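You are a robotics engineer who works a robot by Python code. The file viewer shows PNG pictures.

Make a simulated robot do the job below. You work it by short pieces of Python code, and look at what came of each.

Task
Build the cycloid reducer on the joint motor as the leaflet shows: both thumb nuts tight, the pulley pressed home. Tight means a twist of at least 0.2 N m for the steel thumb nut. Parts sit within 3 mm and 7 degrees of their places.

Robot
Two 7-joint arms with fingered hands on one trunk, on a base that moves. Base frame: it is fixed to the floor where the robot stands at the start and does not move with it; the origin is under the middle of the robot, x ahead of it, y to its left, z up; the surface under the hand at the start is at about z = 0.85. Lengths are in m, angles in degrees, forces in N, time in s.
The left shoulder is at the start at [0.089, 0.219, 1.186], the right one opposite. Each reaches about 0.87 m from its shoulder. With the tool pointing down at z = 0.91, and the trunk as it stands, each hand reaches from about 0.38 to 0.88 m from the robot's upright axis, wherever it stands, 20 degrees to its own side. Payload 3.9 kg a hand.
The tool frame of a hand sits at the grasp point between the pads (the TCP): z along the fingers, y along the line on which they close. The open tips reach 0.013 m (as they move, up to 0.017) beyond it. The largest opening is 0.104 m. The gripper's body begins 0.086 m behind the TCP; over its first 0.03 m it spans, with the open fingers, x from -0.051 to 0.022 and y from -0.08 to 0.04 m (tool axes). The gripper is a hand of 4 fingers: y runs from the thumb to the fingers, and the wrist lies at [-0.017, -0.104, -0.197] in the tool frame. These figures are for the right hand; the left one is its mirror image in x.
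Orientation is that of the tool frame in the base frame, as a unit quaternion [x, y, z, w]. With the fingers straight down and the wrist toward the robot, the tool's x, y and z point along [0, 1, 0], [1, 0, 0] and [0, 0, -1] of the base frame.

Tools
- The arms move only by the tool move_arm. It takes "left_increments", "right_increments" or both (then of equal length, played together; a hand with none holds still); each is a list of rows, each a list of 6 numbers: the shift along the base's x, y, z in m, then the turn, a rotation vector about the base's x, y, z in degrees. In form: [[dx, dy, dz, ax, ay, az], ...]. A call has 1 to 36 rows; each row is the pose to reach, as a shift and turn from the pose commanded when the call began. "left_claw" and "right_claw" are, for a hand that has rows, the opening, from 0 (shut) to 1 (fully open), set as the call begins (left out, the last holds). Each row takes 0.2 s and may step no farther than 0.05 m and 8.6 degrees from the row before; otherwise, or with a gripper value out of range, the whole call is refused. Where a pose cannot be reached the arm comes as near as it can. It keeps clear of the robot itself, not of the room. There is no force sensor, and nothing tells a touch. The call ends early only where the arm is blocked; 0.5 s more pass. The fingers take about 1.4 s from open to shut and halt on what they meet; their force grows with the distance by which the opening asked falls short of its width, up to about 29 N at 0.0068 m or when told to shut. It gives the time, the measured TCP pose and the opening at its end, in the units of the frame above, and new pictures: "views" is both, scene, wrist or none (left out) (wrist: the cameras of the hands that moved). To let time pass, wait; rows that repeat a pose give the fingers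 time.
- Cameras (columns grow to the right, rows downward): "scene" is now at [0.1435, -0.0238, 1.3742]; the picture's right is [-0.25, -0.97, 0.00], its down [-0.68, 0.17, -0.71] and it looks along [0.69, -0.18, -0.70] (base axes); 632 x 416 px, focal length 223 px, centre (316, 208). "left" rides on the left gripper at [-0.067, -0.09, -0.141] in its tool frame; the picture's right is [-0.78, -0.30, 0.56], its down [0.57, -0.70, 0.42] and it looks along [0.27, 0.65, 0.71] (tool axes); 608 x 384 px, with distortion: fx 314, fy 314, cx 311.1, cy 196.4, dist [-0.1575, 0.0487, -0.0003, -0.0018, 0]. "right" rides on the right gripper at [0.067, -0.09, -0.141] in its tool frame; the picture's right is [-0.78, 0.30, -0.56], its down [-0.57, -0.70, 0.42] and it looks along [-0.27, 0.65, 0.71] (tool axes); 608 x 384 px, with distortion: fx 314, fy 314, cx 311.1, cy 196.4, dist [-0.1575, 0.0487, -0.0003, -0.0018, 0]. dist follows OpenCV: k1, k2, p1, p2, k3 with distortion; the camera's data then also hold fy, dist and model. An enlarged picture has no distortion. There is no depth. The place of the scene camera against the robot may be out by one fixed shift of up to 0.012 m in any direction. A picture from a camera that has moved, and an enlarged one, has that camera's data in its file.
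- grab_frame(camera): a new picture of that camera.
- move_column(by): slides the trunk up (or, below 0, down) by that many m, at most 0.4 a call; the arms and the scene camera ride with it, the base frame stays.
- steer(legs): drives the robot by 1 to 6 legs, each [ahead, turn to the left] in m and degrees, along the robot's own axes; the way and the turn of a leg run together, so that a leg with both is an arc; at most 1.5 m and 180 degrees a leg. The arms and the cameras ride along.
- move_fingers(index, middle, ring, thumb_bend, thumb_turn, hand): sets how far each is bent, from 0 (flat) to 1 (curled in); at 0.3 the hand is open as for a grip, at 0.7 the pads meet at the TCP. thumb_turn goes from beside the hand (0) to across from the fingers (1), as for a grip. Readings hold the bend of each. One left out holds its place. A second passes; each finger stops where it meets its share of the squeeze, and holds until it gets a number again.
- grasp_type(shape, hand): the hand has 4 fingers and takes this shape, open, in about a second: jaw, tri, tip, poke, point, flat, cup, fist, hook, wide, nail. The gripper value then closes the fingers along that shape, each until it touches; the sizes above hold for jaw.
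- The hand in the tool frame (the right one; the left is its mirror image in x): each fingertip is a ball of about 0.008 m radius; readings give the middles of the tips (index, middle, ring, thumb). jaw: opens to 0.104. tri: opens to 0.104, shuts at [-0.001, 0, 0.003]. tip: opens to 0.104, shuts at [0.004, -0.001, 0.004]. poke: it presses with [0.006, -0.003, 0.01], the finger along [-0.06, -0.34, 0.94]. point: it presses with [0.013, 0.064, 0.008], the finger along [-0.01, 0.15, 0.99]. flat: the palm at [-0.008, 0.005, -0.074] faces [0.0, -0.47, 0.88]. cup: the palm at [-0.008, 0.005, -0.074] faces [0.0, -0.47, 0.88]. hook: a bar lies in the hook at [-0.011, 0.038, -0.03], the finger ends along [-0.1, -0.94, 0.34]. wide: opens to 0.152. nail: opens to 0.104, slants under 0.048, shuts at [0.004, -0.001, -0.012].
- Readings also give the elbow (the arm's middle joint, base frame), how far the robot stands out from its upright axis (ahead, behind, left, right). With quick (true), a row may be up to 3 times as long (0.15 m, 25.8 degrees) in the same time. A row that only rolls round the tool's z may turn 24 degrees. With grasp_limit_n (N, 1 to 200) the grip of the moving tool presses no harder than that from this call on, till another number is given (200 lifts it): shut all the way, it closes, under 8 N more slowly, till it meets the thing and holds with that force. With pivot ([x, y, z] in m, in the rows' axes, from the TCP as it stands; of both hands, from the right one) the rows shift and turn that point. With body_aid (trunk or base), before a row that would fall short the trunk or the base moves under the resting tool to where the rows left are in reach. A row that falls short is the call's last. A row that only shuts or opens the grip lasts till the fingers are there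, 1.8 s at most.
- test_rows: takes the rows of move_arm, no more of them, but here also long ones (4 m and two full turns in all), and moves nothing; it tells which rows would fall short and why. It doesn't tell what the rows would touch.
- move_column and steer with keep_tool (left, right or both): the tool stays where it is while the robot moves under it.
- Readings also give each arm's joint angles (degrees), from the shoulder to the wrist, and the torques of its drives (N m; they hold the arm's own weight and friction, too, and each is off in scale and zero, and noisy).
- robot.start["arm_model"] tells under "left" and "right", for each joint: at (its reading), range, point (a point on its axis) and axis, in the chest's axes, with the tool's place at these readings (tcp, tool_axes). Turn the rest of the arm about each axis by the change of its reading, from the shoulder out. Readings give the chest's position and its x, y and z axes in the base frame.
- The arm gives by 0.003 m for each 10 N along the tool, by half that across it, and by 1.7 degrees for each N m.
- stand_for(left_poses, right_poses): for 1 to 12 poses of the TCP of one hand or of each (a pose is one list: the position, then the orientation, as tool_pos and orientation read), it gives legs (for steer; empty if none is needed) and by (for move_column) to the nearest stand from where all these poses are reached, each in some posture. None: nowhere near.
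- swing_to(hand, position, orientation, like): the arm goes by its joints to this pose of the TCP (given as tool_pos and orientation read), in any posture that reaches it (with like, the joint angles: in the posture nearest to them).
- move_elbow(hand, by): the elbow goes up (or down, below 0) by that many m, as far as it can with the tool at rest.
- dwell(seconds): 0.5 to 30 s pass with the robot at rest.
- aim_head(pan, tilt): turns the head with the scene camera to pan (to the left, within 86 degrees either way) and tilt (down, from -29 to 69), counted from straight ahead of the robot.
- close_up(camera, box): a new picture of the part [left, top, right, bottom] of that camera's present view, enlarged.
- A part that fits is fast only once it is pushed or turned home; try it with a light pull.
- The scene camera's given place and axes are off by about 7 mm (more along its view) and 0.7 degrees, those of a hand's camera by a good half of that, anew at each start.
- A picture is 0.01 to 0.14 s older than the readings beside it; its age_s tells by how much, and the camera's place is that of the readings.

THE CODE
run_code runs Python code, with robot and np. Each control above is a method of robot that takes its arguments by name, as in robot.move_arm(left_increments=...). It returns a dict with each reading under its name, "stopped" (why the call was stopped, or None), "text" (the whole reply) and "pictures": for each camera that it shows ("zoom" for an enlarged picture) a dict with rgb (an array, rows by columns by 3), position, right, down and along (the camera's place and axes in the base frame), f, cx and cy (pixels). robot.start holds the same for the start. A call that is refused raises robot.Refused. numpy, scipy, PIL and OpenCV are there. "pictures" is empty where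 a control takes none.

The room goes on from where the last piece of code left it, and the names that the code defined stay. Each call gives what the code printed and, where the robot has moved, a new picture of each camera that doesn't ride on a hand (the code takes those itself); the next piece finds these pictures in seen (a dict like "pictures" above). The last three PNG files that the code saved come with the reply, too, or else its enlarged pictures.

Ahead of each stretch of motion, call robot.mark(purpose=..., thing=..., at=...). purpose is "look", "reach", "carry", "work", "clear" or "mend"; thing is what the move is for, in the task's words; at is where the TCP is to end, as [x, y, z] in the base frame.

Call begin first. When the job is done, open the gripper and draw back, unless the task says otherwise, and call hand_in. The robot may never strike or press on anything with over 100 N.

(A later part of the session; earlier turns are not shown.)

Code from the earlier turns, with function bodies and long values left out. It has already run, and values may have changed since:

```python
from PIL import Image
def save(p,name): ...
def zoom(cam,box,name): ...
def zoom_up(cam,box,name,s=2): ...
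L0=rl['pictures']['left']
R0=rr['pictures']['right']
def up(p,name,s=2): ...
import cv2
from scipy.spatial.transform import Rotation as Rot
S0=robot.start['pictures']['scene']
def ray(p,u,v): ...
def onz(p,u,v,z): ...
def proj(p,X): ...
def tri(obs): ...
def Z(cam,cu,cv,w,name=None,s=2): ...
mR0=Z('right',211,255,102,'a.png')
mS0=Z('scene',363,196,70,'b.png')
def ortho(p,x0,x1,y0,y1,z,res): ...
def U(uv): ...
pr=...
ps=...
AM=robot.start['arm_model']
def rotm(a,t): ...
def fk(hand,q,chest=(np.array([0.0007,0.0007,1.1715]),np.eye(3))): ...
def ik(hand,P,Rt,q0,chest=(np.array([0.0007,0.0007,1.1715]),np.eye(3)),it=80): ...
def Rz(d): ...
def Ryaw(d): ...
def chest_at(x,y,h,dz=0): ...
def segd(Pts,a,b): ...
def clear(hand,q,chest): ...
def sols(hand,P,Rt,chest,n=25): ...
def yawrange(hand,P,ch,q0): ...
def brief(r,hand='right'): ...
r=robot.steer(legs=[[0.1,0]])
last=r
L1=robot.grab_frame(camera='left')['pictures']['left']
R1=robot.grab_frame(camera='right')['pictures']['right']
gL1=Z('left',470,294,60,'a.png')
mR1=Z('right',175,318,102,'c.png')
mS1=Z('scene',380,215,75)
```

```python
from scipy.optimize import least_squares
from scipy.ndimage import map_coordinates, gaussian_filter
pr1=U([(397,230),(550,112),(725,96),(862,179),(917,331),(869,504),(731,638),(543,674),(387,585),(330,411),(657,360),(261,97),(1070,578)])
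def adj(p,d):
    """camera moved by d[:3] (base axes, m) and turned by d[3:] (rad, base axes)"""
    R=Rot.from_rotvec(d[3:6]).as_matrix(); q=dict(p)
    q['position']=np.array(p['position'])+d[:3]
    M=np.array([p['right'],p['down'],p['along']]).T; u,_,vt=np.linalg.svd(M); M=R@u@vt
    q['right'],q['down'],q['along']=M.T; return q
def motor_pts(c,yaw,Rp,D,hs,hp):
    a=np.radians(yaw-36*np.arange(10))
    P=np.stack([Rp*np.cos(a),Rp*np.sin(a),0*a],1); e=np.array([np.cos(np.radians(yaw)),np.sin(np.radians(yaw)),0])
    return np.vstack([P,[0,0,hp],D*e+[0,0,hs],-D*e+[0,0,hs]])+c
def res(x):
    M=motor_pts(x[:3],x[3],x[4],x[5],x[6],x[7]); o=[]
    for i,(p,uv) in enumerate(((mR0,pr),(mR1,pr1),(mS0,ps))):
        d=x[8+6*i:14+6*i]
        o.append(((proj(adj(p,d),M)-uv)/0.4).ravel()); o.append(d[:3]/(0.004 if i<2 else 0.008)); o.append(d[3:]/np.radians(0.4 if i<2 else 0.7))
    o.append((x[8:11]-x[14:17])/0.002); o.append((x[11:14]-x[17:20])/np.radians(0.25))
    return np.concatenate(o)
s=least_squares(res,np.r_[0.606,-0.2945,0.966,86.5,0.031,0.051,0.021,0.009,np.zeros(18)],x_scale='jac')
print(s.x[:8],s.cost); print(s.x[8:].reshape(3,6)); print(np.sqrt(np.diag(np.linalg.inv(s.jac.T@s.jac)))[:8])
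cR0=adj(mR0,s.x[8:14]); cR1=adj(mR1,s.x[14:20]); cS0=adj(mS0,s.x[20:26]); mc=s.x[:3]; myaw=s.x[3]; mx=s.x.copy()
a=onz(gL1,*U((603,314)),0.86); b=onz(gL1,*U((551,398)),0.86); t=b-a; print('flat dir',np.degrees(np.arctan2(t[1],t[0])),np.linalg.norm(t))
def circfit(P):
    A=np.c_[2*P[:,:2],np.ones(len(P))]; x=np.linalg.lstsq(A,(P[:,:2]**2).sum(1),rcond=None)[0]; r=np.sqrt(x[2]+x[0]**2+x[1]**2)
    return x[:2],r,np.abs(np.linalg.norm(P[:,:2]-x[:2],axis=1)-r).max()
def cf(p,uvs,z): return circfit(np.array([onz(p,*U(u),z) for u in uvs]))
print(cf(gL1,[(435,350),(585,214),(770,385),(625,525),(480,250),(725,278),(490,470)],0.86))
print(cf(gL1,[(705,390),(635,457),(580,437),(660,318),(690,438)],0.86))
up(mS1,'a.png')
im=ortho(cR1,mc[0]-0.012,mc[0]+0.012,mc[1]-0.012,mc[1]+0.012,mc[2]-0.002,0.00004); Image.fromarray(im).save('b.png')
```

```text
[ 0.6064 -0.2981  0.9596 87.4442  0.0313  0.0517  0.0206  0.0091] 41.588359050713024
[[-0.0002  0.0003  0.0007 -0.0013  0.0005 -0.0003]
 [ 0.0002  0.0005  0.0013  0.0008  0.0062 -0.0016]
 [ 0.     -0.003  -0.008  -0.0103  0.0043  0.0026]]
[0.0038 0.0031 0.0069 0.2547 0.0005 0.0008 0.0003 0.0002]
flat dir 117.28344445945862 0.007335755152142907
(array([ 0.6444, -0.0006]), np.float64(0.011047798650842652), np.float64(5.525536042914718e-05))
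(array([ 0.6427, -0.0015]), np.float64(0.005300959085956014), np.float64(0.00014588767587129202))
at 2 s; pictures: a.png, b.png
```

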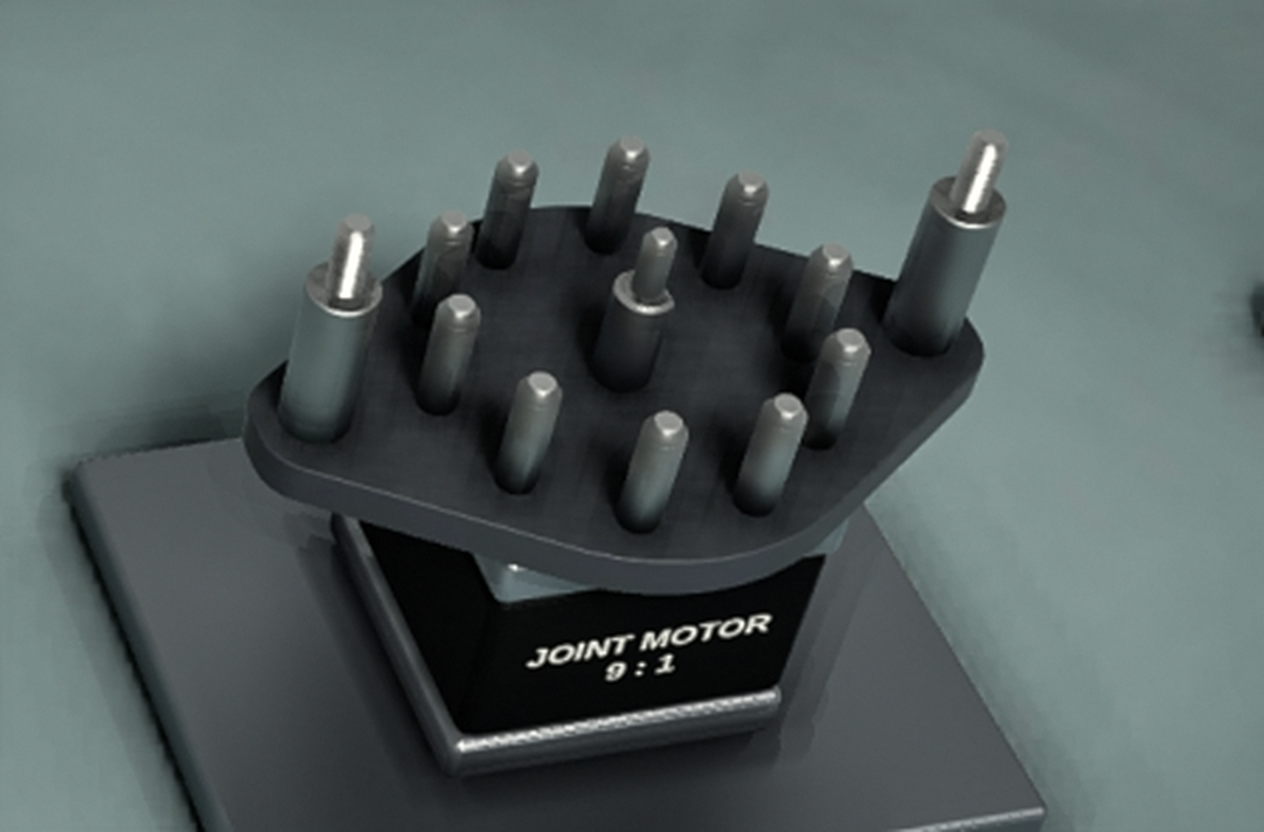

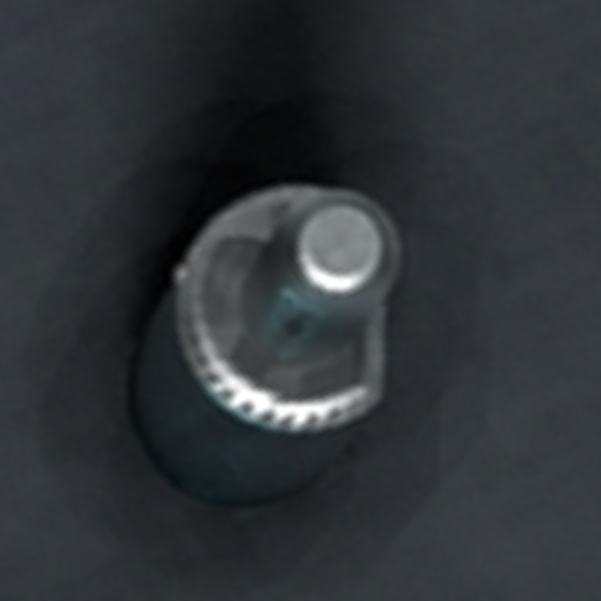

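```python
def circ(c,r,n=48,a0=0,a1=360):
    a=np.radians(np.linspace(a0,a1,n)); return np.array(c)+r*np.stack([np.cos(a),np.sin(a),0*a],1)
def overlay(p,curves,name,s=2,crop=None,gamma=1.0):
    im=p['rgb']
    if gamma!=1: im=(255*(im/255.)**gamma).astype(np.uint8)
    im=cv2.resize(im,None,fx=s,fy=s,interpolation=cv2.INTER_CUBIC)
    cols=[(255,0,0),(0,255,0),(255,255,0),(0,255,255),(255,0,255)]
    for i,c in enumerate(curves):
        col=cols[0]
        if isinstance(c,tuple): c,k=c; col=cols[k]
        uv=(proj(p,c)+0.5)*s-0.5
        for u,v in uv:
            if abs(u)<1e4 and abs(v)<1e4: cv2.circle(im,(int(round(u*16)),int(round(v*16))),14,col,-1,cv2.LINE_AA,4)
    if crop: im=im[crop[1]:crop[3],crop[0]:crop[2]]
    if name: Image.fromarray(im).save(name)
    return im
ps1=U([(460,303),(452,219),(519,160),(631,146),(750,182),(835,252),(852,337),(787,404),(668,422),(541,382),(660,235),(357,222),(991,137)])
def pnp(p,M,uv,w=1e-3):
    s=least_squares(lambda d:np.r_[((proj(adj(p,d),M)-uv)/0.4).ravel(),d[:3]/0.01,d[3:]/np.radians(1)],np.zeros(6),x_scale='jac')
    return adj(p,s.x),s.x,np.sqrt(np.mean(s.fun[:-6]**2))*0.4
M=motor_pts(mc,myaw,*mx[4:8])
cS1,d,e=pnp(mS1,M,ps1); print(d,e)
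def zof(p,uv,xy):
    o,d=ray(p,*U(uv)); t=((np.array(xy)-o[:2])@d[:2])/(d[:2]@d[:2]); return o[2]+t*d[2]-mc[2]
def near(p,X,r):
    v=np.array(p['position'][:2])-X[:2]; return X[:2]+r*v/np.linalg.norm(v)
print('plate',zof(cS0,(668,446),near(cS0,M[8],0.0035)),zof(cS0,(552,411),near(cS0,M[9],0.0035)),zof(cS1,(638,532),near(cS1,M[8],0.0035)))
print('shoulder',zof(cS0,(380,208),M[11][:2]),zof(cS0,(988,134),M[12][:2]),'D top',zof(cS0,(677,219),mc[:2]))
print('base top near corner..', onz(cS0,*U((1078,738)),0.858), onz(cS0,*U((155,437)),0.858))
def motor_curves(c=None,hp=0.022,rp=0.0035,hsh=0.0065,hd=-0.002):
    out=[]
    for X in M[:10]: out+= [(circ(X,0.002,12),0),(circ(X-[0,0,0.003],rp,16),2),(circ(X-[0,0,hp],rp,16),1)]
    out+=[(circ(M[10],0.0016,12),0),(circ(mc+[0,0,hd],0.005,24),2),(circ(mc-[0,0,hp],0.005,24),1)]
    for X in M[11:]: out+=[(circ(X,0.002,12),0),(circ([X[0],X[1],mc[2]+hsh],0.006,24),2),(circ([X[0],X[1],mc[2]-hp],0.006,24),1)]
    return out
overlay(cS1,motor_curves(),'a.png',gamma=0.7); overlay(cR1,motor_curves(),'b.png',gamma=0.7)
bS1=Z('scene',445,247,50,'c.png'); wS1=Z('scene',422,209,40); pS1=Z('scene',402,267,40)
```

```text
[-0.0035 -0.0024 -0.0121 -0.0131 -0.0026  0.0033] 0.41304441141377995
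plate -0.021640190431226558 -0.021427595771313035 -0.020993278374603297
shoulder 0.00694541076453048 0.007017607419467886 D top -0.0029897570215947633
base top near corner.. [ 0.5649 -0.3745  0.858 ] [ 0.679  -0.2403  0.858 ]
at 2 s; pictures: a.png, b.png, c.png
```

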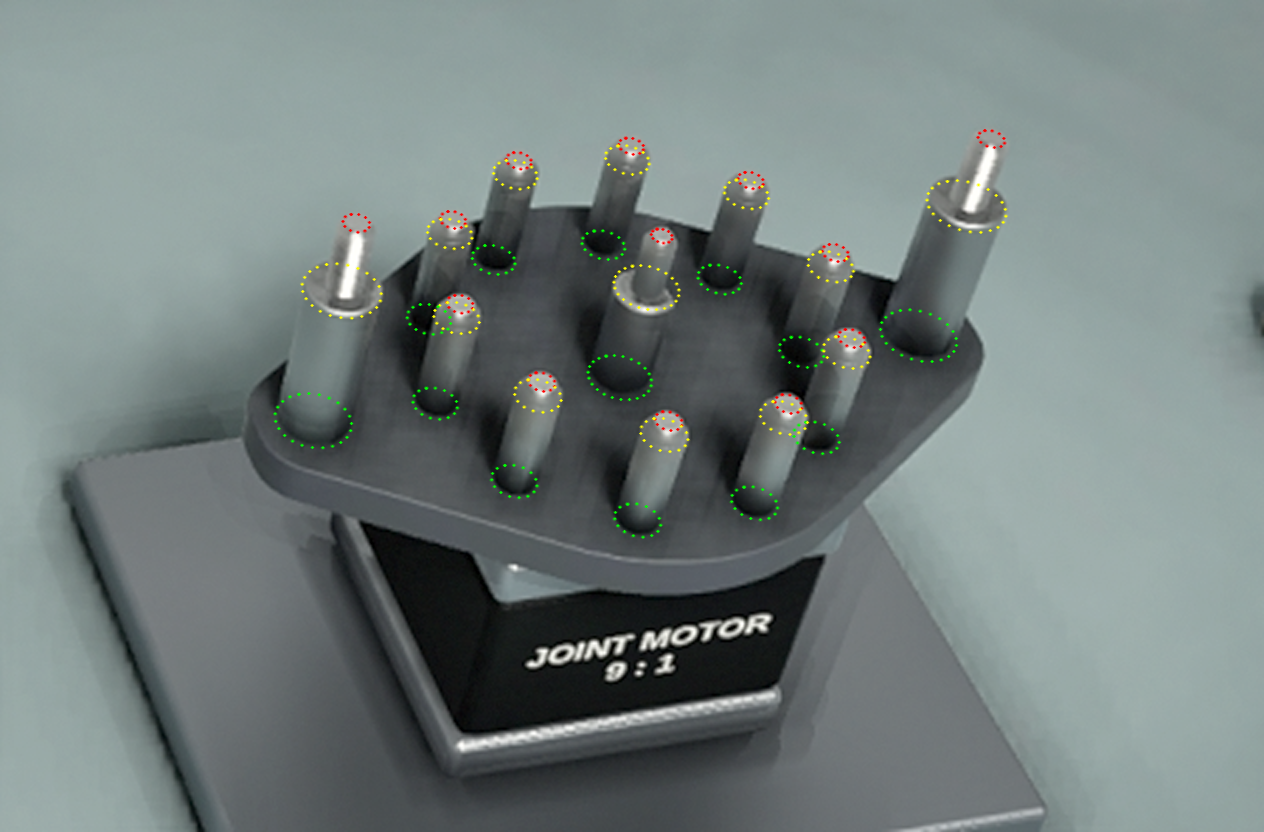

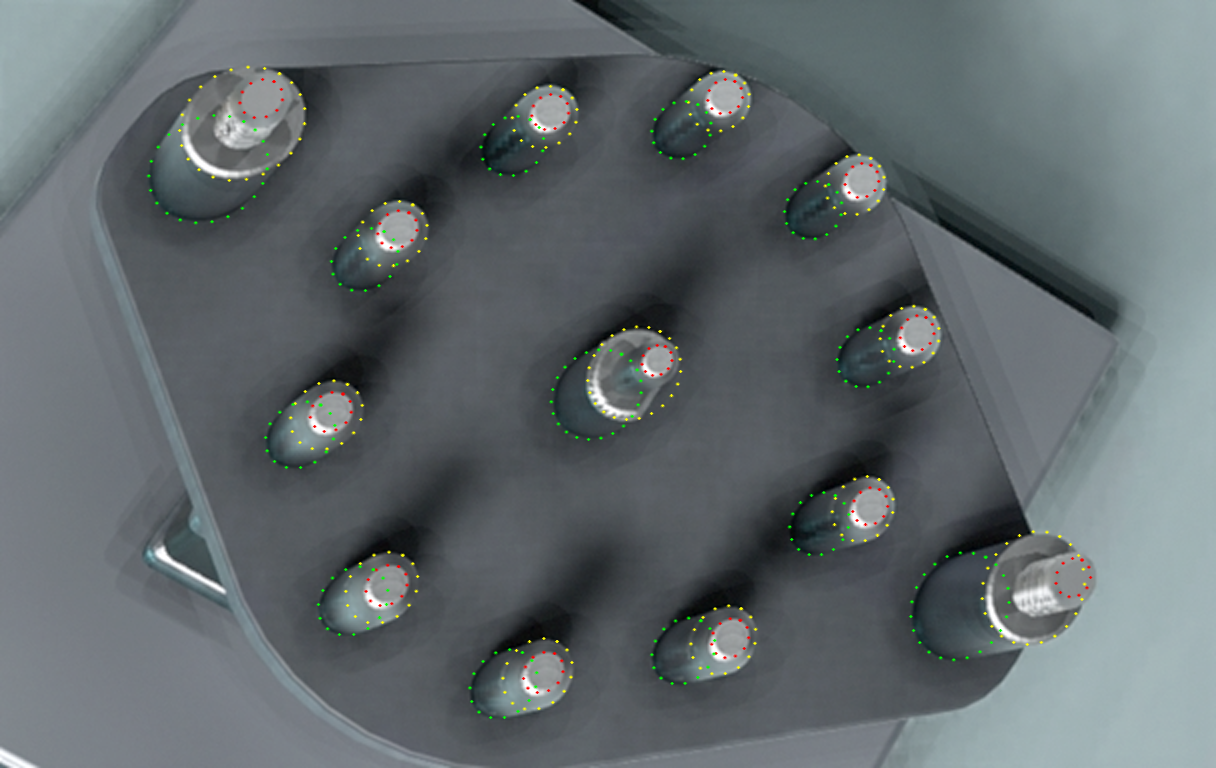

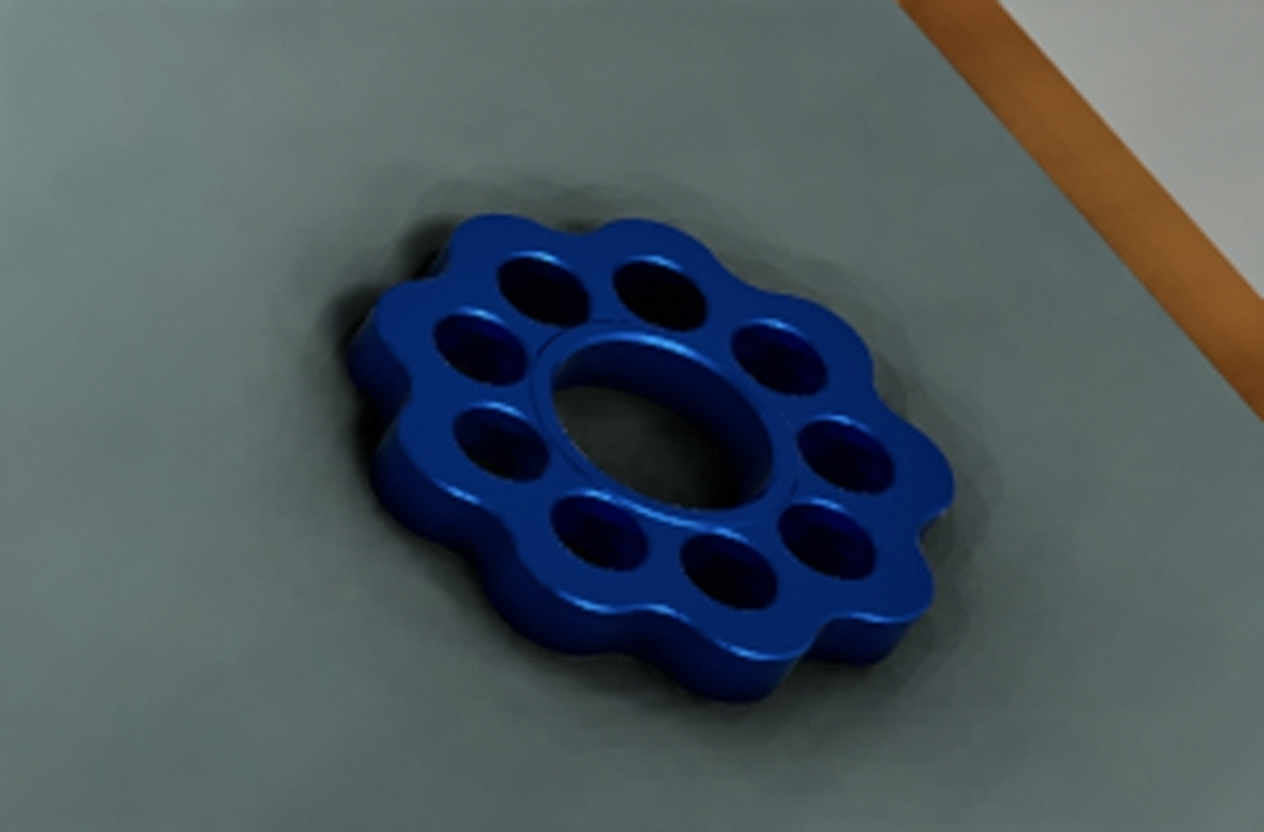

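```python
from scipy.interpolate import CubicSpline, PchipInterpolator
cmd={'right':np.array([0.617,-0.315,1.230,0.0]),'left':np.array([0.6313,0.051,1.174,0.0])}
lf=np.array([[0.409+(0.554-0.409)*s,y,0.85+(1.125-0.85)*s] for s in np.linspace(0,1,30) for y in np.linspace(-0.117,0.317,44)])
def chest_now(): return (np.array(last['chest position']),np.eye(3))
def path(hand,wps,step=0.04,ang=8.0,n=None,ease=True):
    W=np.vstack([cmd[hand]]+[np.array(w,float) for w in wps])
    def met(D): return np.maximum(np.linalg.norm(D[:,:3],axis=1)/step,np.abs(D[:,3])/ang)
    s=np.r_[0,np.cumsum(np.maximum(met(np.diff(W,axis=0)),1e-6))]
    f=PchipInterpolator(s,W,axis=0); ss=np.linspace(0,s[-1],600); D=f(ss)
    L=np.r_[0,np.cumsum(met(np.diff(D,axis=0))+1e-12)]
    N=n or max(1,int(np.ceil(L[-1]+(1.5 if ease and L[-1]>1.5 else 0)-1e-6)))
    v=np.ones(N)
    if ease and N>=4: v[0]=0.55; v[-1]=0.35; v[-2]=0.75
    u=np.cumsum(v)/v.sum()*L[-1]
    P=np.stack([np.interp(u,L,D[:,k]) for k in range(4)],1); P[-1]=W[-1]
    return P
def rows_of(hand,P):
    c=cmd[hand]; out=[]
    for p in P:
        dy=p[3]-c[3]
        out.append([float(p[0]-c[0]),float(p[1]-c[1]),float(p[2]-c[2]),0.0,0.0,float(dy)])
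    return out
def check(hand,P,q=None,verbose=True):
    q=np.array(last[hand+'_joint angles'] if q is None else q,float); ch=chest_now(); mn={}
    for p in P:
        q,e=ik(hand,p[:3],Ryaw(p[3]),q,ch)
        if e>1e-3: print('IK fails at',p,e)
        for k,v in clear(hand,q,ch).items(): mn[k]=min(mn.get(k,9),round(float(v),3))
    if verbose: print(hand,len(P),'rows; min clearance',mn,'end q',np.round(q),'elbow',fk(hand,q,ch)[2][3])
    return q
LOG=[]
def go(right=None,left=None,**kw):
    global last
    a={}
    if right is not None: a['right_increments']=rows_of('right',right)
    if left is not None: a['left_increments']=rows_of('left',left)
    r=robot.move_arm(**a,**kw); last=r
    if right is not None: cmd['right']=np.array(right[-1],float)
    if left is not None: cmd['left']=np.array(left[-1],float)
    LOG.append(dict(r={k:v for k,v in r.items() if k!='pictures'},cmd={k:v.copy() for k,v in cmd.items()}))
    for h,P in (('right',right),('left',left)):
        if P is None: continue
        Rm=Rot.from_quat(r[h+'_orientation']).as_matrix(); e=np.degrees(Rot.from_matrix(Rm@Ryaw(cmd[h][3]).T).as_rotvec())
        pf,Rf,_,_=fk(h,r[h+'_joint angles'],(np.array(r['chest position']),np.eye(3)))
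        print(h,'t',r['time'],'cmd',cmd[h],'read-cmd mm',np.round((np.array(r[h+'_tool_pos'])-cmd[h][:3])*1000,1),'fk-cmd',np.round((pf-cmd[h][:3])*1000,1),'rot',np.round(e,2),'grip',r[h+'_grip_width'],'chest',r['chest position'])
        print('   q',r[h+'_joint angles'],'tau',r[h+'_joint torques'])
    if r['stopped']: print('STOPPED',r['stopped']); print(r['text'])
    return r
for yw in (110,125,140):
    P=path('right',[[0.655,-0.25,1.10,0.5*yw],[0.665,-0.10,0.98,0.9*yw],[0.644,0,0.90,yw],[0.644,0,0.865,yw]]); check('right',P)
print(robot.test_rows(right_increments=rows_of('right',P))['text'])
# thickness of white cam / disc
cw=adj(wS1,d); cb=adj(bS1,d); cp=adj(pS1,d)
up(wS1,'a.png'); up(pS1,'b.png')
def hgt(p,top,bot,z=0.85):
    B=onz(p,*U(bot),z); o,dd=ray(p,*U(top)); t=((B[:2]-o[:2])@dd[:2])/(dd[:2]@dd[:2]); return o[2]+t*dd[2]-z
print('disc',hgt(cb,(770,660),(745,703)))
hs=[(543,290),(660,292),(779,358),(846,454),(828,540),(729,570),(600,533),(502,442),(482,346)]
print(cf(cb,hs,0.859))
```

```text
right 19 rows; min clearance {'fore': 0.082, 'upper': 0.214, 'hand': 0.13, 'cam': 0.078} end q [ 52.  31. -46.  87.  90. -81. -57.] elbow [ 0.4229 -0.3158  1.043 ]
right 20 rows; min clearance {'fore': 0.079, 'upper': 0.186, 'hand': 0.13, 'cam': 0.103} end q [ 56.  27. -46.  79.  94. -90. -72.] elbow [ 0.4366 -0.2892  1.0516]
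right 22 rows; min clearance {'fore': 0.067, 'upper': 0.157, 'hand': 0.128, 'cam': 0.128} end q [ 60.  22. -47.  70.  95. -98. -86.] elbow [ 0.4482 -0.2602  1.0624]
every row is in reach
right fingertips at the last pose, as now bent (base frame): [[0.592, 0.03, 0.862], [0.606, 0.048, 0.861], [0.621, 0.067, 0.865], [0.691, -0.037, 0.864]]
disc 0.00751148049452266
(array([ 0.5069, -0.4707]), np.float64(0.019147807768928982), np.float64(0.0003516114615789781))
at 2 s; pictures: scene, a.png, b.png
```

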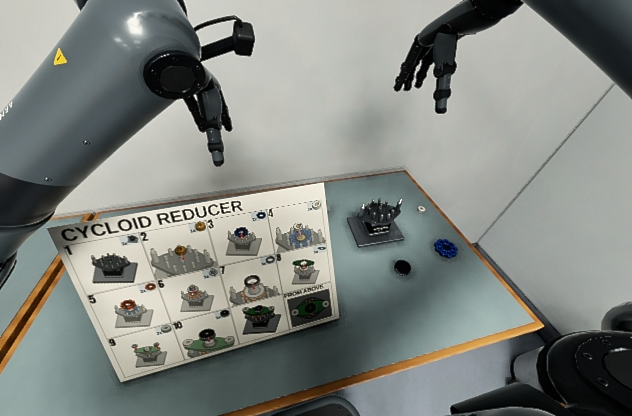

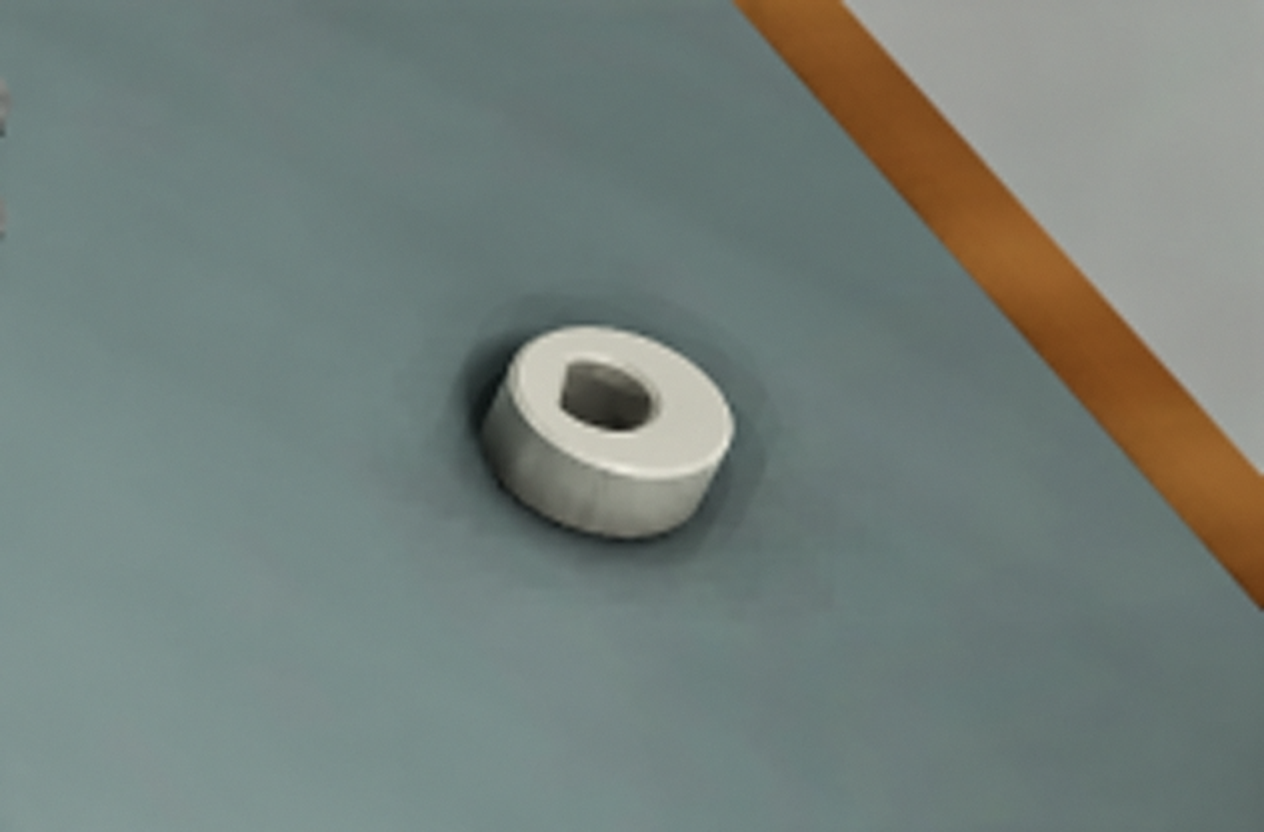

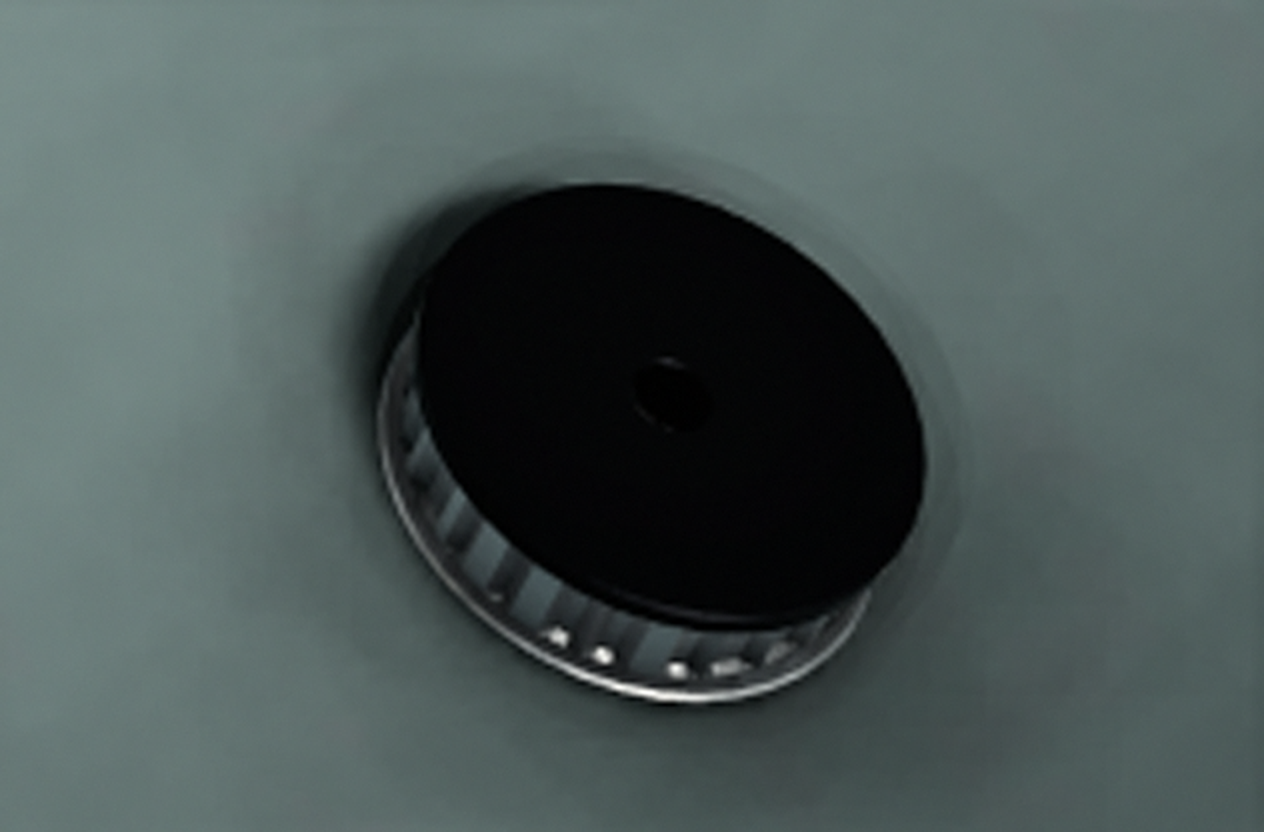

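```python
robot.mark(purpose='reach',thing='gold cam',at=[0.644,0.0,0.865])
r=robot.grasp_type(shape='tri',hand='right'); last=r; brief(r)
Pr=path('right',[[0.655,-0.25,1.10,62]],n=10); Pl=path('left',[[0.66,0.37,1.21,-15]],n=10)
check('right',Pr); check('left',Pl)
r=go(right=Pr,left=Pl,right_claw=0.5,views='wrist'); brief(r)
R2=r['pictures']['right']; L2=r['pictures']['left']; up(R2,'a.png'); up(L2,'b.png')
```

```text
t 2.6 stopped None
  right tool_pos [0.6179, -0.3134, 1.2295]
  right orientation [0.706, 0.709, 0.0, 0.001]
  right grip_width 0.1038
  right shape tri
  right bend [0.3, 0.3, 0.93, 0.3, 0.98]
  right fingertips [[0.0117, 0.0595, 0.0031], [-0.0117, 0.0599, 0.0041], [-0.0306, -0.0085, -0.0499], [-0.0003, -0.0604, 0.0016]]
  right joint angles [49.6, 90.8, -10.0, 118.8, 88.4, -92.1, 42.5]
  right joint torques [8.99, 8.1, 7.08, -1.83, -0.98, 0.53, 0.02]
  right elbow [0.2721, -0.4941, 1.2292]
  chest [0.0999, -0.0003, 1.1724] base [0.0949, -0.0002, 0.2]
right 10 rows; min clearance {'fore': 0.293, 'upper': 0.357, 'hand': 0.182, 'cam': 0.215} end q [ 44.  71. -14. 107. 102. -85. -20.] elbow [ 0.3281 -0.4713  1.1412]
left 10 rows; min clearance {'fore': 0.11, 'upper': 0.111, 'hand': 0.145, 'cam': 0.193} end q [  46.   67.    4.  104.   75. -104.   14.] elbow [0.3377 0.4651 1.1406]
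right t 5.3 cmd [ 0.655 -0.25   1.1   62.   ] read-cmd mm [ 1.3  1.  -0.9] fk-cmd [ 0.5 -0.5  0.5] rot [-0.25 -0.06  0.23] grip 0.0511 chest [0.0989, -0.0002, 1.1693]
   q [44.7, 70.5, -14.4, 106.6, 101.8, -85.6, -20.0] tau [12.01, 8.69, 7.85, 1.59, -0.35, 0.68, 0.1]
left t 5.3 cmd [  0.66   0.37   1.21 -15.  ] read-cmd mm [-1.8  1.4  0.8] fk-cmd [-0.6 -1.2  1. ] rot [-0.34 -0.12  0.21] grip 0.1038 chest [0.0989, -0.0002, 1.1693]
   q [46.6, 83.4, -7.2, 104.0, 89.0, -89.8, 16.1] tau [13.17, 11.2, 8.02, 1.0, -1.09, 0.97, -0.08]
t 5.3 stopped None
  right tool_pos [0.6563, -0.249, 1.0991]
  right orientation [0.24, 0.971, -0.002, 0.001]
  right grip_width 0.0511
  right shape tri
  right bend [0.5, 0.5, 0.95, 0.51, 1.0]
  right fingertips [[0.01, 0.0339, 0.0042], [-0.0106, 0.034, 0.0038], [-0.0302, -0.0069, -0.053], [0.0, -0.0345, 0.0027]]
  right joint angles [44.7, 70.5, -14.4, 106.6, 101.8, -85.6, -20.0]
  right joint torques [12.01, 8.69, 7.85, 1.59, -0.35, 0.68, 0.1]
  right elbow [0.3296, -0.4702, 1.1422]
  chest [0.0989, -0.0002, 1.1693] base [0.0949, -0.0002, 0.2]
at 5 s; pictures: scene, a.png, b.png
```

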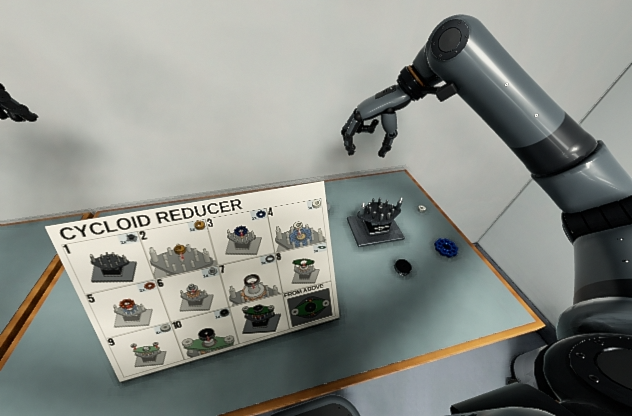

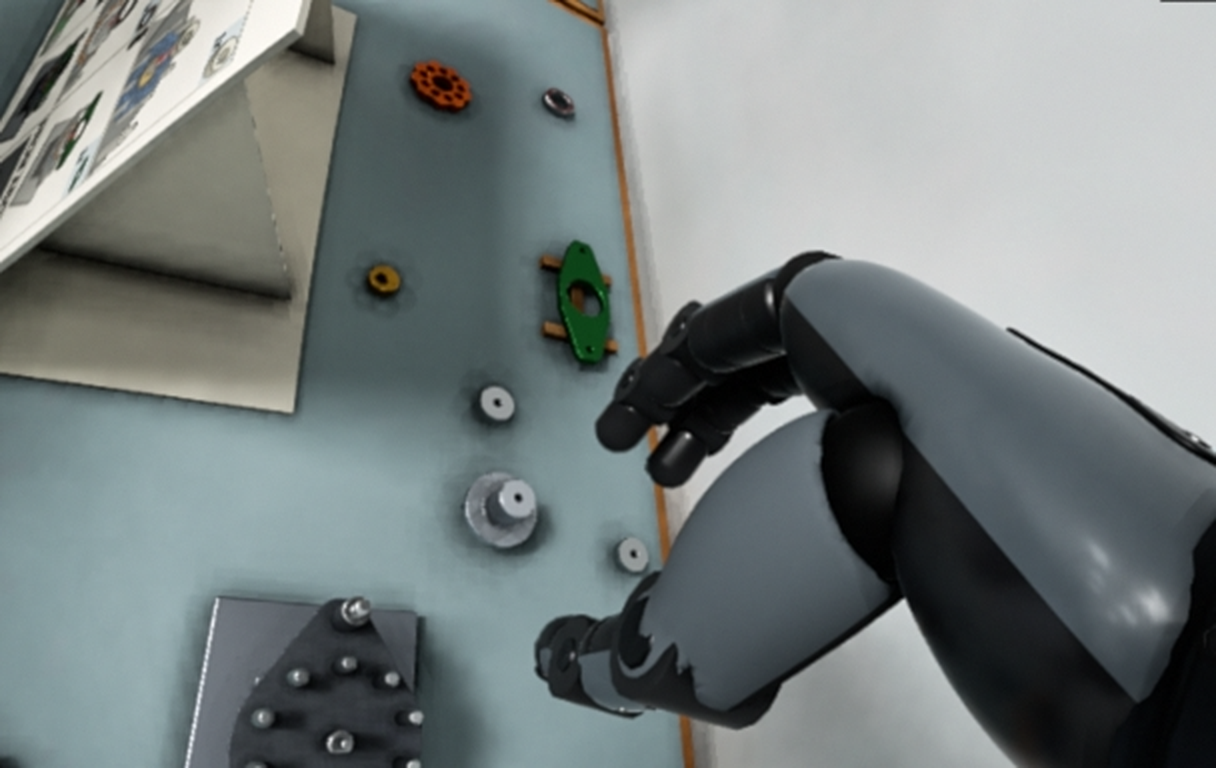

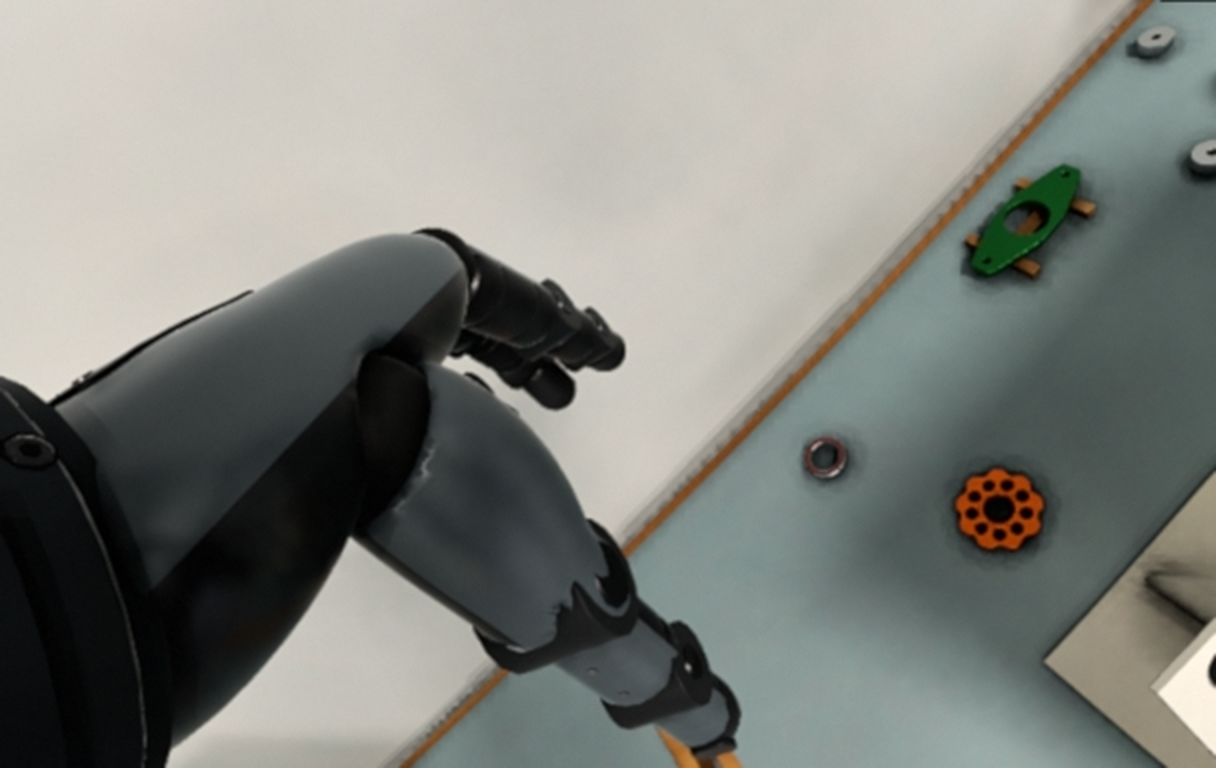

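```python
def Zat(cam,base,X,w,name=None):
    u,v=proj(base,X)[0]; return Z(cam,u,v,w,name)
def edges(p,P3,T3,rng_px,pol=0,sig=1.0,chan=None,closest=0.0):
    """for 3D points P3 with outward directions T3: strongest edge along the picture's normal. pol>0: brighter inside"""
    im=p['rgb'].astype(np.float32)
    if chan is not None: ims=[gaussian_filter(chan(im),sig)]
    elif pol: ims=[gaussian_filter(im.mean(2),sig)]
    else: ims=[gaussian_filter(im[...,k],sig) for k in range(3)]
    uv=proj(p,P3); tan=np.cross([0,0,1.],T3); t=proj(p,P3+1e-4*tan)-uv; t/=np.linalg.norm(t,axis=1)[:,None]
    n=np.c_[t[:,1],-t[:,0]]; o=proj(p,P3+1e-4*T3)-uv; n*=np.sign((n*o).sum(1))[:,None]
    s=np.arange(-rng_px,rng_px+1e-6,0.25); G=uv[:,None,:]+s[None,:,None]*n[:,None,:]
    gs=[np.gradient(map_coordinates(I,[G[...,1],G[...,0]],order=3,mode='nearest'),0.25,axis=1) for I in ims]
    g=-pol*gs[0] if pol else np.sqrt(sum(x**2 for x in gs)/len(gs))
    k=np.argmax(g*np.exp(-closest*(s/rng_px)**2),1); st=g[np.arange(len(k)),k]
    H,W=im.shape[:2]; E=G[np.arange(len(k)),k]
    ok=(k>0)&(k<len(s)-1)&(E[:,0]>2)&(E[:,0]<W-3)&(E[:,1]>2)&(E[:,1]<H-3)
    return E,n,st*ok
def backz(p,E,z):
    if 'dist' in p: return np.array([onz(p,u,v,z) for u,v in E])
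    d=np.array(p['along'])+np.outer((E[:,0]-p['cx'])/p['f'],p['right'])+np.outer((E[:,1]-p['cy'])/p['f'],p['down'])
    o=np.array(p['position']); return o+d*((z-o[2])/d[:,2])[:,None]
def fit_circle(p,c,r,rngs=(0.003,0.001,0.0005),pol=0,chan=None,arcs=((0,360),),fixr=False,n=90,minst=1.5,sig=1.0):
    c=np.array(c,float); ang=np.concatenate([np.radians(np.arange(a,b,360/n)) for a,b in arcs]); T=np.c_[np.cos(ang),np.sin(ang),0*ang]
    sc=p['f']/((c-p['position'])@np.array(p['along'])); r0=r
    for rg in rngs:
        E,nn,st=edges(p,c+r*T,T,max(rg*sc,1.5),pol,sig,chan); ok=st>minst
        if ok.sum()<8: return c,r,9,0
        B=backz(p,E[ok],c[2])
        f=lambda x:np.r_[(np.linalg.norm(B[:,:2]-x[:2],axis=1)-x[2])*1e3,(x[2]-r0)*(1e5 if fixr else 1e2)]
        s=least_squares(f,np.r_[c[:2],r],loss='cauchy',f_scale=max(0.08,rg*150),x_scale=1e-3)
        c=np.r_[s.x[:2],c[2]]; r=s.x[2]
    return c,r,float(np.median(np.abs(s.fun[:-1]))),int((np.abs(s.fun[:-1])<0.2).sum())
def tile(p,curves,X,half,size=300,gamma=0.8):
    u,v=proj(p,X)[0]; sc=p['f']/((np.array(X)-p['position'])@np.array(p['along'])); h=half*sc; s=size/(2*h)
    Mx=np.array([[s,0,size/2-s*u],[0,s,size/2-s*v]]); im=cv2.warpAffine((255*(p['rgb']/255.)**gamma).astype(np.uint8),Mx,(size,size),flags=cv2.INTER_CUBIC)
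    cols=[(255,0,0),(0,255,0),(255,255,0),(0,255,255),(255,0,255)]
    for c in curves:
        col=cols[0]
        if isinstance(c,tuple): c,k=c; col=cols[k]
        for a,b in proj(p,c)@Mx[:,:2].T+Mx[:,2]:
            if abs(a)<1e4 and abs(b)<1e4: cv2.circle(im,(int(round(a*16)),int(round(b*16))),14,col,-1,cv2.LINE_AA,4)
    return im
def montage(ts,name,cols=4):
    ts=list(ts)
    while len(ts)%cols: ts.append(ts[0]*0)
    Image.fromarray(np.vstack([np.hstack(ts[i:i+cols]) for i in range(0,len(ts),cols)])).save(name)
zR2={k:Z('right',u,v,w) for k,(u,v,w) in dict(gold=(192,140,102),nutA=(248,201,102),hub=(252,254,102),nutB=(316,277,102),cover=(291,151,130),orange=(220,43,102),bear=(280,51,102),motor=(165,340,150),foot=(147,205,102),foot2=(170,25,102),tips=(315,290,220)).items()}
zL2={k:Z('left',u,v,w) for k,(u,v,w) in dict(orange=(500,254,102),bear=(412,229,80),cover=(513,110,120),nutB=(570,25,102),foot2=(523,331,102)).items()}
Image.fromarray(np.vstack([np.hstack([zR2['hub']['rgb'],zR2['nutA']['rgb']]),np.hstack([zR2['cover']['rgb'],zR2['motor']['rgb']])])).save('a.png')
Image.fromarray(np.vstack([np.hstack([zL2['orange']['rgb'],zL2['bear']['rgb']]),np.hstack([zL2['cover']['rgb'],zR2['gold']['rgb']])])).save('b.png')
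S2=seen['scene']; tS2=Z('scene',368,135,90,'c.png'); mS2=Z('scene',380,215,75)
print('orange',tri([(L2,500,254.5),(R2,220,43)]),'bear',tri([(L2,412.5,229),(R2,279.5,50.5)]))
print('leaflet TL',onz(L2,576,344,1.123),'foot',onz(L2,522,331,0.853))
```

```text
orange (array([0.6696, 0.2422, 0.8574]), [3.7, 3.7]) bear (array([0.8016, 0.2991, 0.8596]), [2.3, 2.3])
leaflet TL [0.5455 0.3018 1.123 ] foot [0.5851 0.3025 0.853 ]
at 5 s; pictures: a.png, b.png, c.png
```

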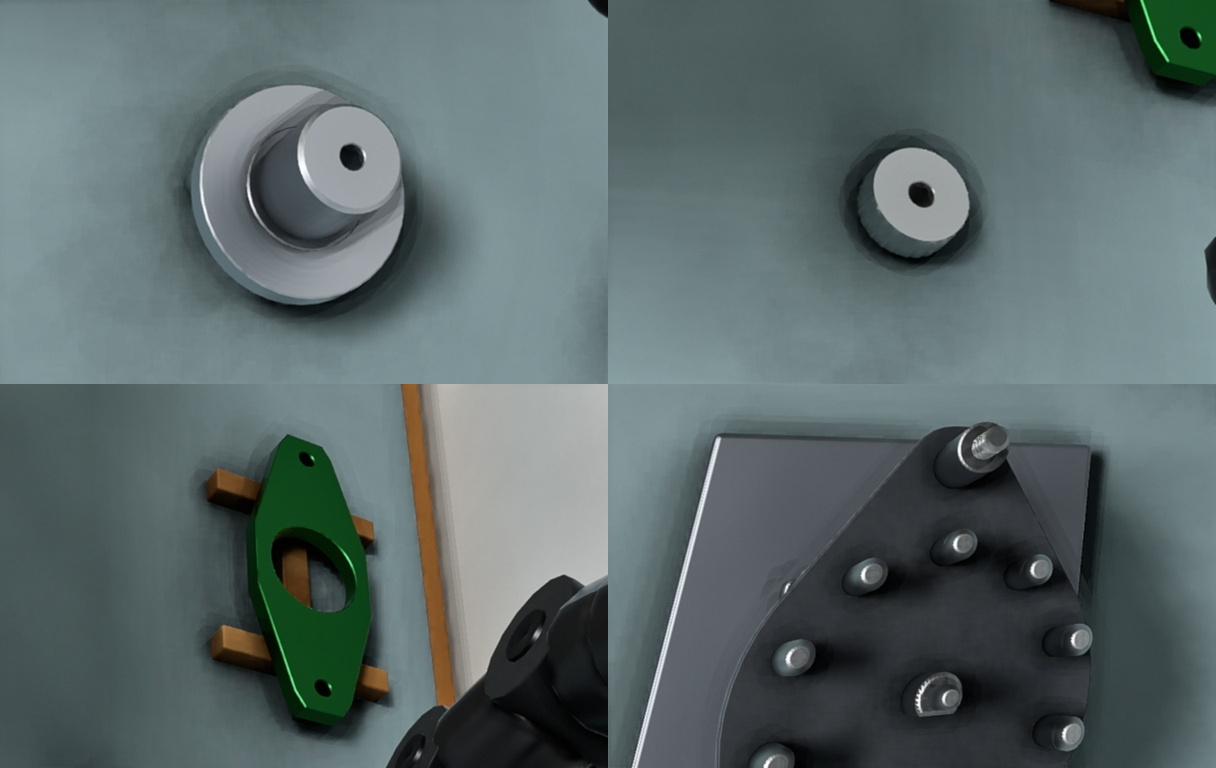

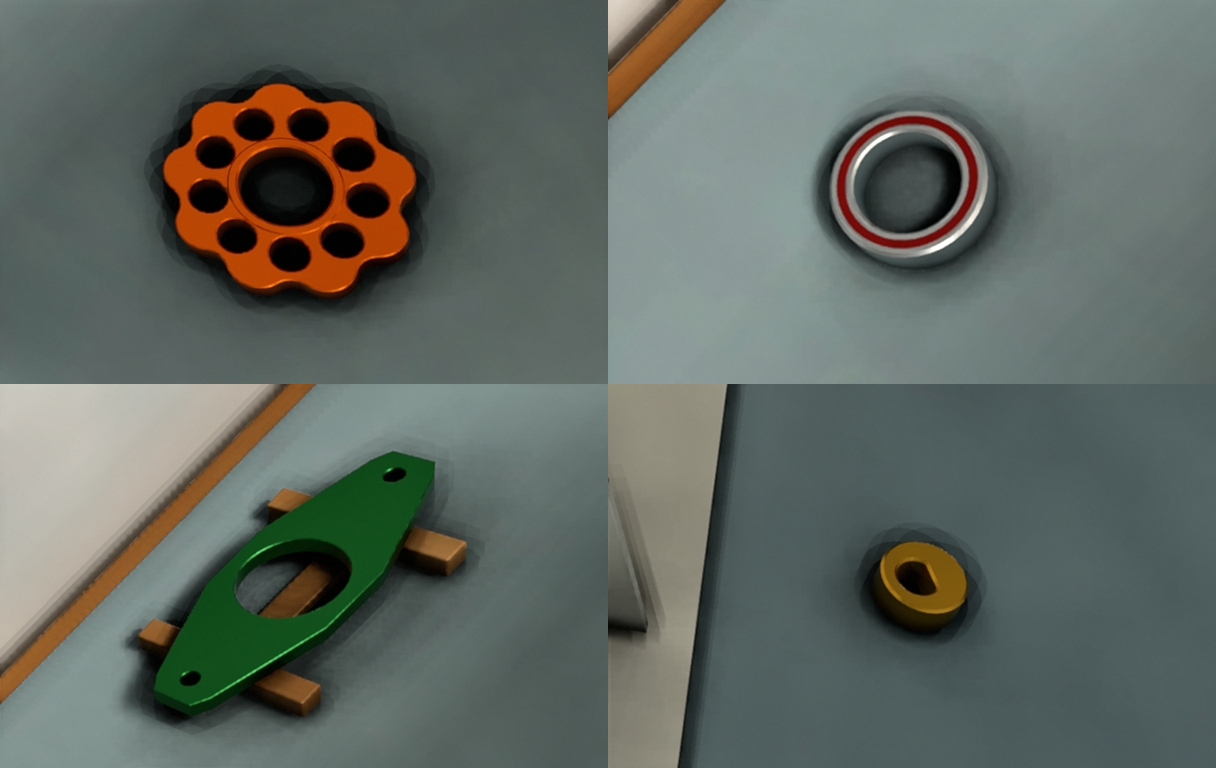

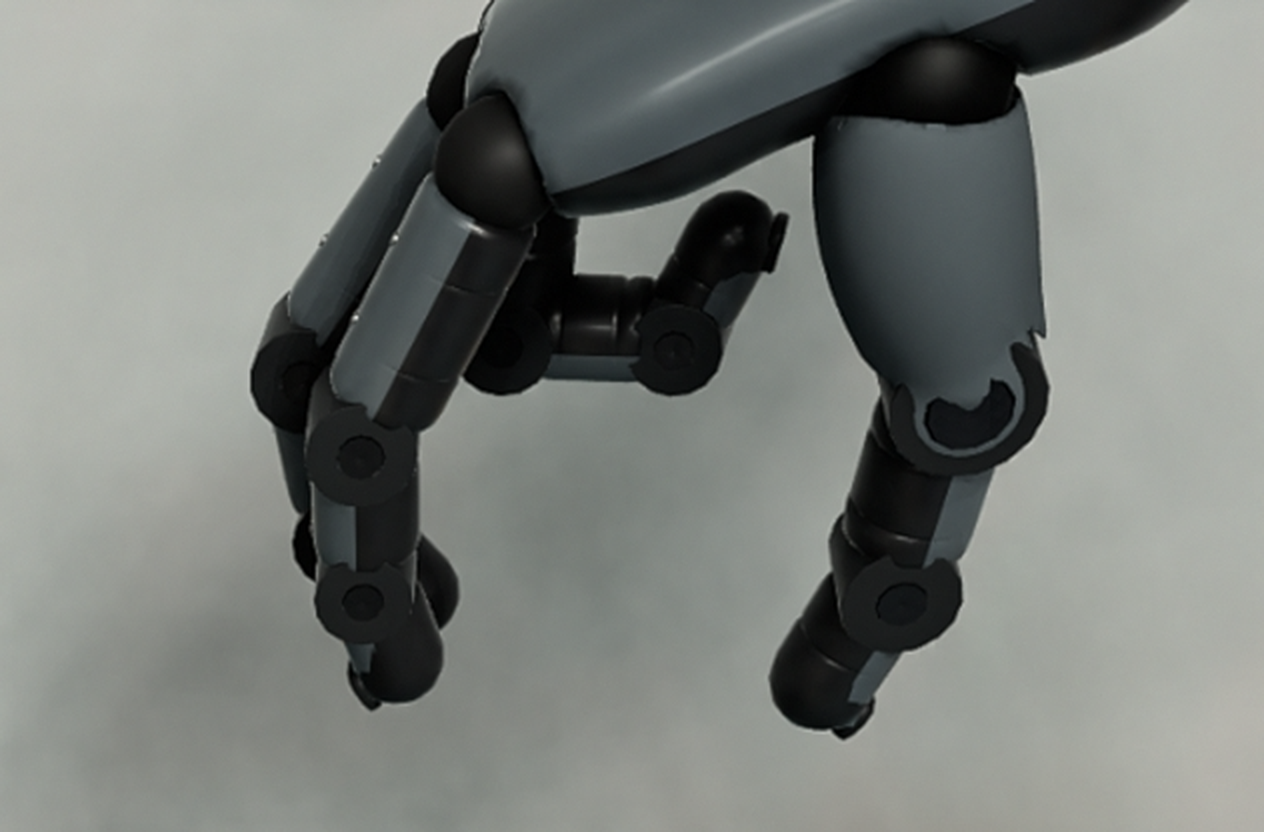

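```python
VIEW={}
def snap(name,hand):
    VIEW[name]=dict(hand=hand,cmd=cmd[hand].copy(),r={k:v for k,v in last.items() if k!='pictures'})
snap('R2','right'); snap('L2','left')
Pr=path('right',[[0.660,-0.12,1.0,104],[0.646,-0.015,0.925,120]]); check('right',Pr)
r=go(right=Pr,right_claw=0.42,views='wrist'); brief(r); snap('R3','right')
R3=r['pictures']['right']; up(R3,'a.png')
Z('scene',360,190,200,'b.png')
```

```text
right 11 rows; min clearance {'fore': 0.086, 'upper': 0.21, 'hand': 0.125, 'cam': 0.095} end q [ 58.  32. -42.  86.  97. -92. -63.] elbow [ 0.4385 -0.3125  1.0677]
right t 7.9 cmd [  0.646  -0.015   0.925 120.   ] read-cmd mm [-2.8  2.4 -1.6] fk-cmd [-3.   0.5 -0.8] rot [-0.06  0.22 -0.09] grip 0.0429 chest [0.099, 0.0009, 1.1727]
   q [56.9, 32.1, -41.6, 86.4, 96.4, -91.6, -62.9] tau [15.67, 3.59, 7.29, 4.24, -0.04, 0.35, 0.0]
t 7.9 stopped None
  right tool_pos [0.6432, -0.0126, 0.9234]
  right orientation [-0.258, 0.966, 0.0, -0.002]
  right grip_width 0.0429
  right shape tri
  right bend [0.53, 0.53, 0.95, 0.54, 1.0]
  right fingertips [[0.0099, 0.0296, 0.0034], [-0.0105, 0.03, 0.0041], [-0.0306, -0.0069, -0.0542], [0.0001, -0.0297, 0.0029]]
  right joint angles [56.9, 32.1, -41.6, 86.4, 96.4, -91.6, -62.9]
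  right joint torques [15.67, 3.59, 7.29, 4.24, -0.04, 0.35, 0.0]
  right elbow [0.4406, -0.311, 1.0664]
  chest [0.099, 0.0009, 1.1727] base [0.0949, -0.0002, 0.2]
at 8 s; pictures: scene, a.png, b.png
```

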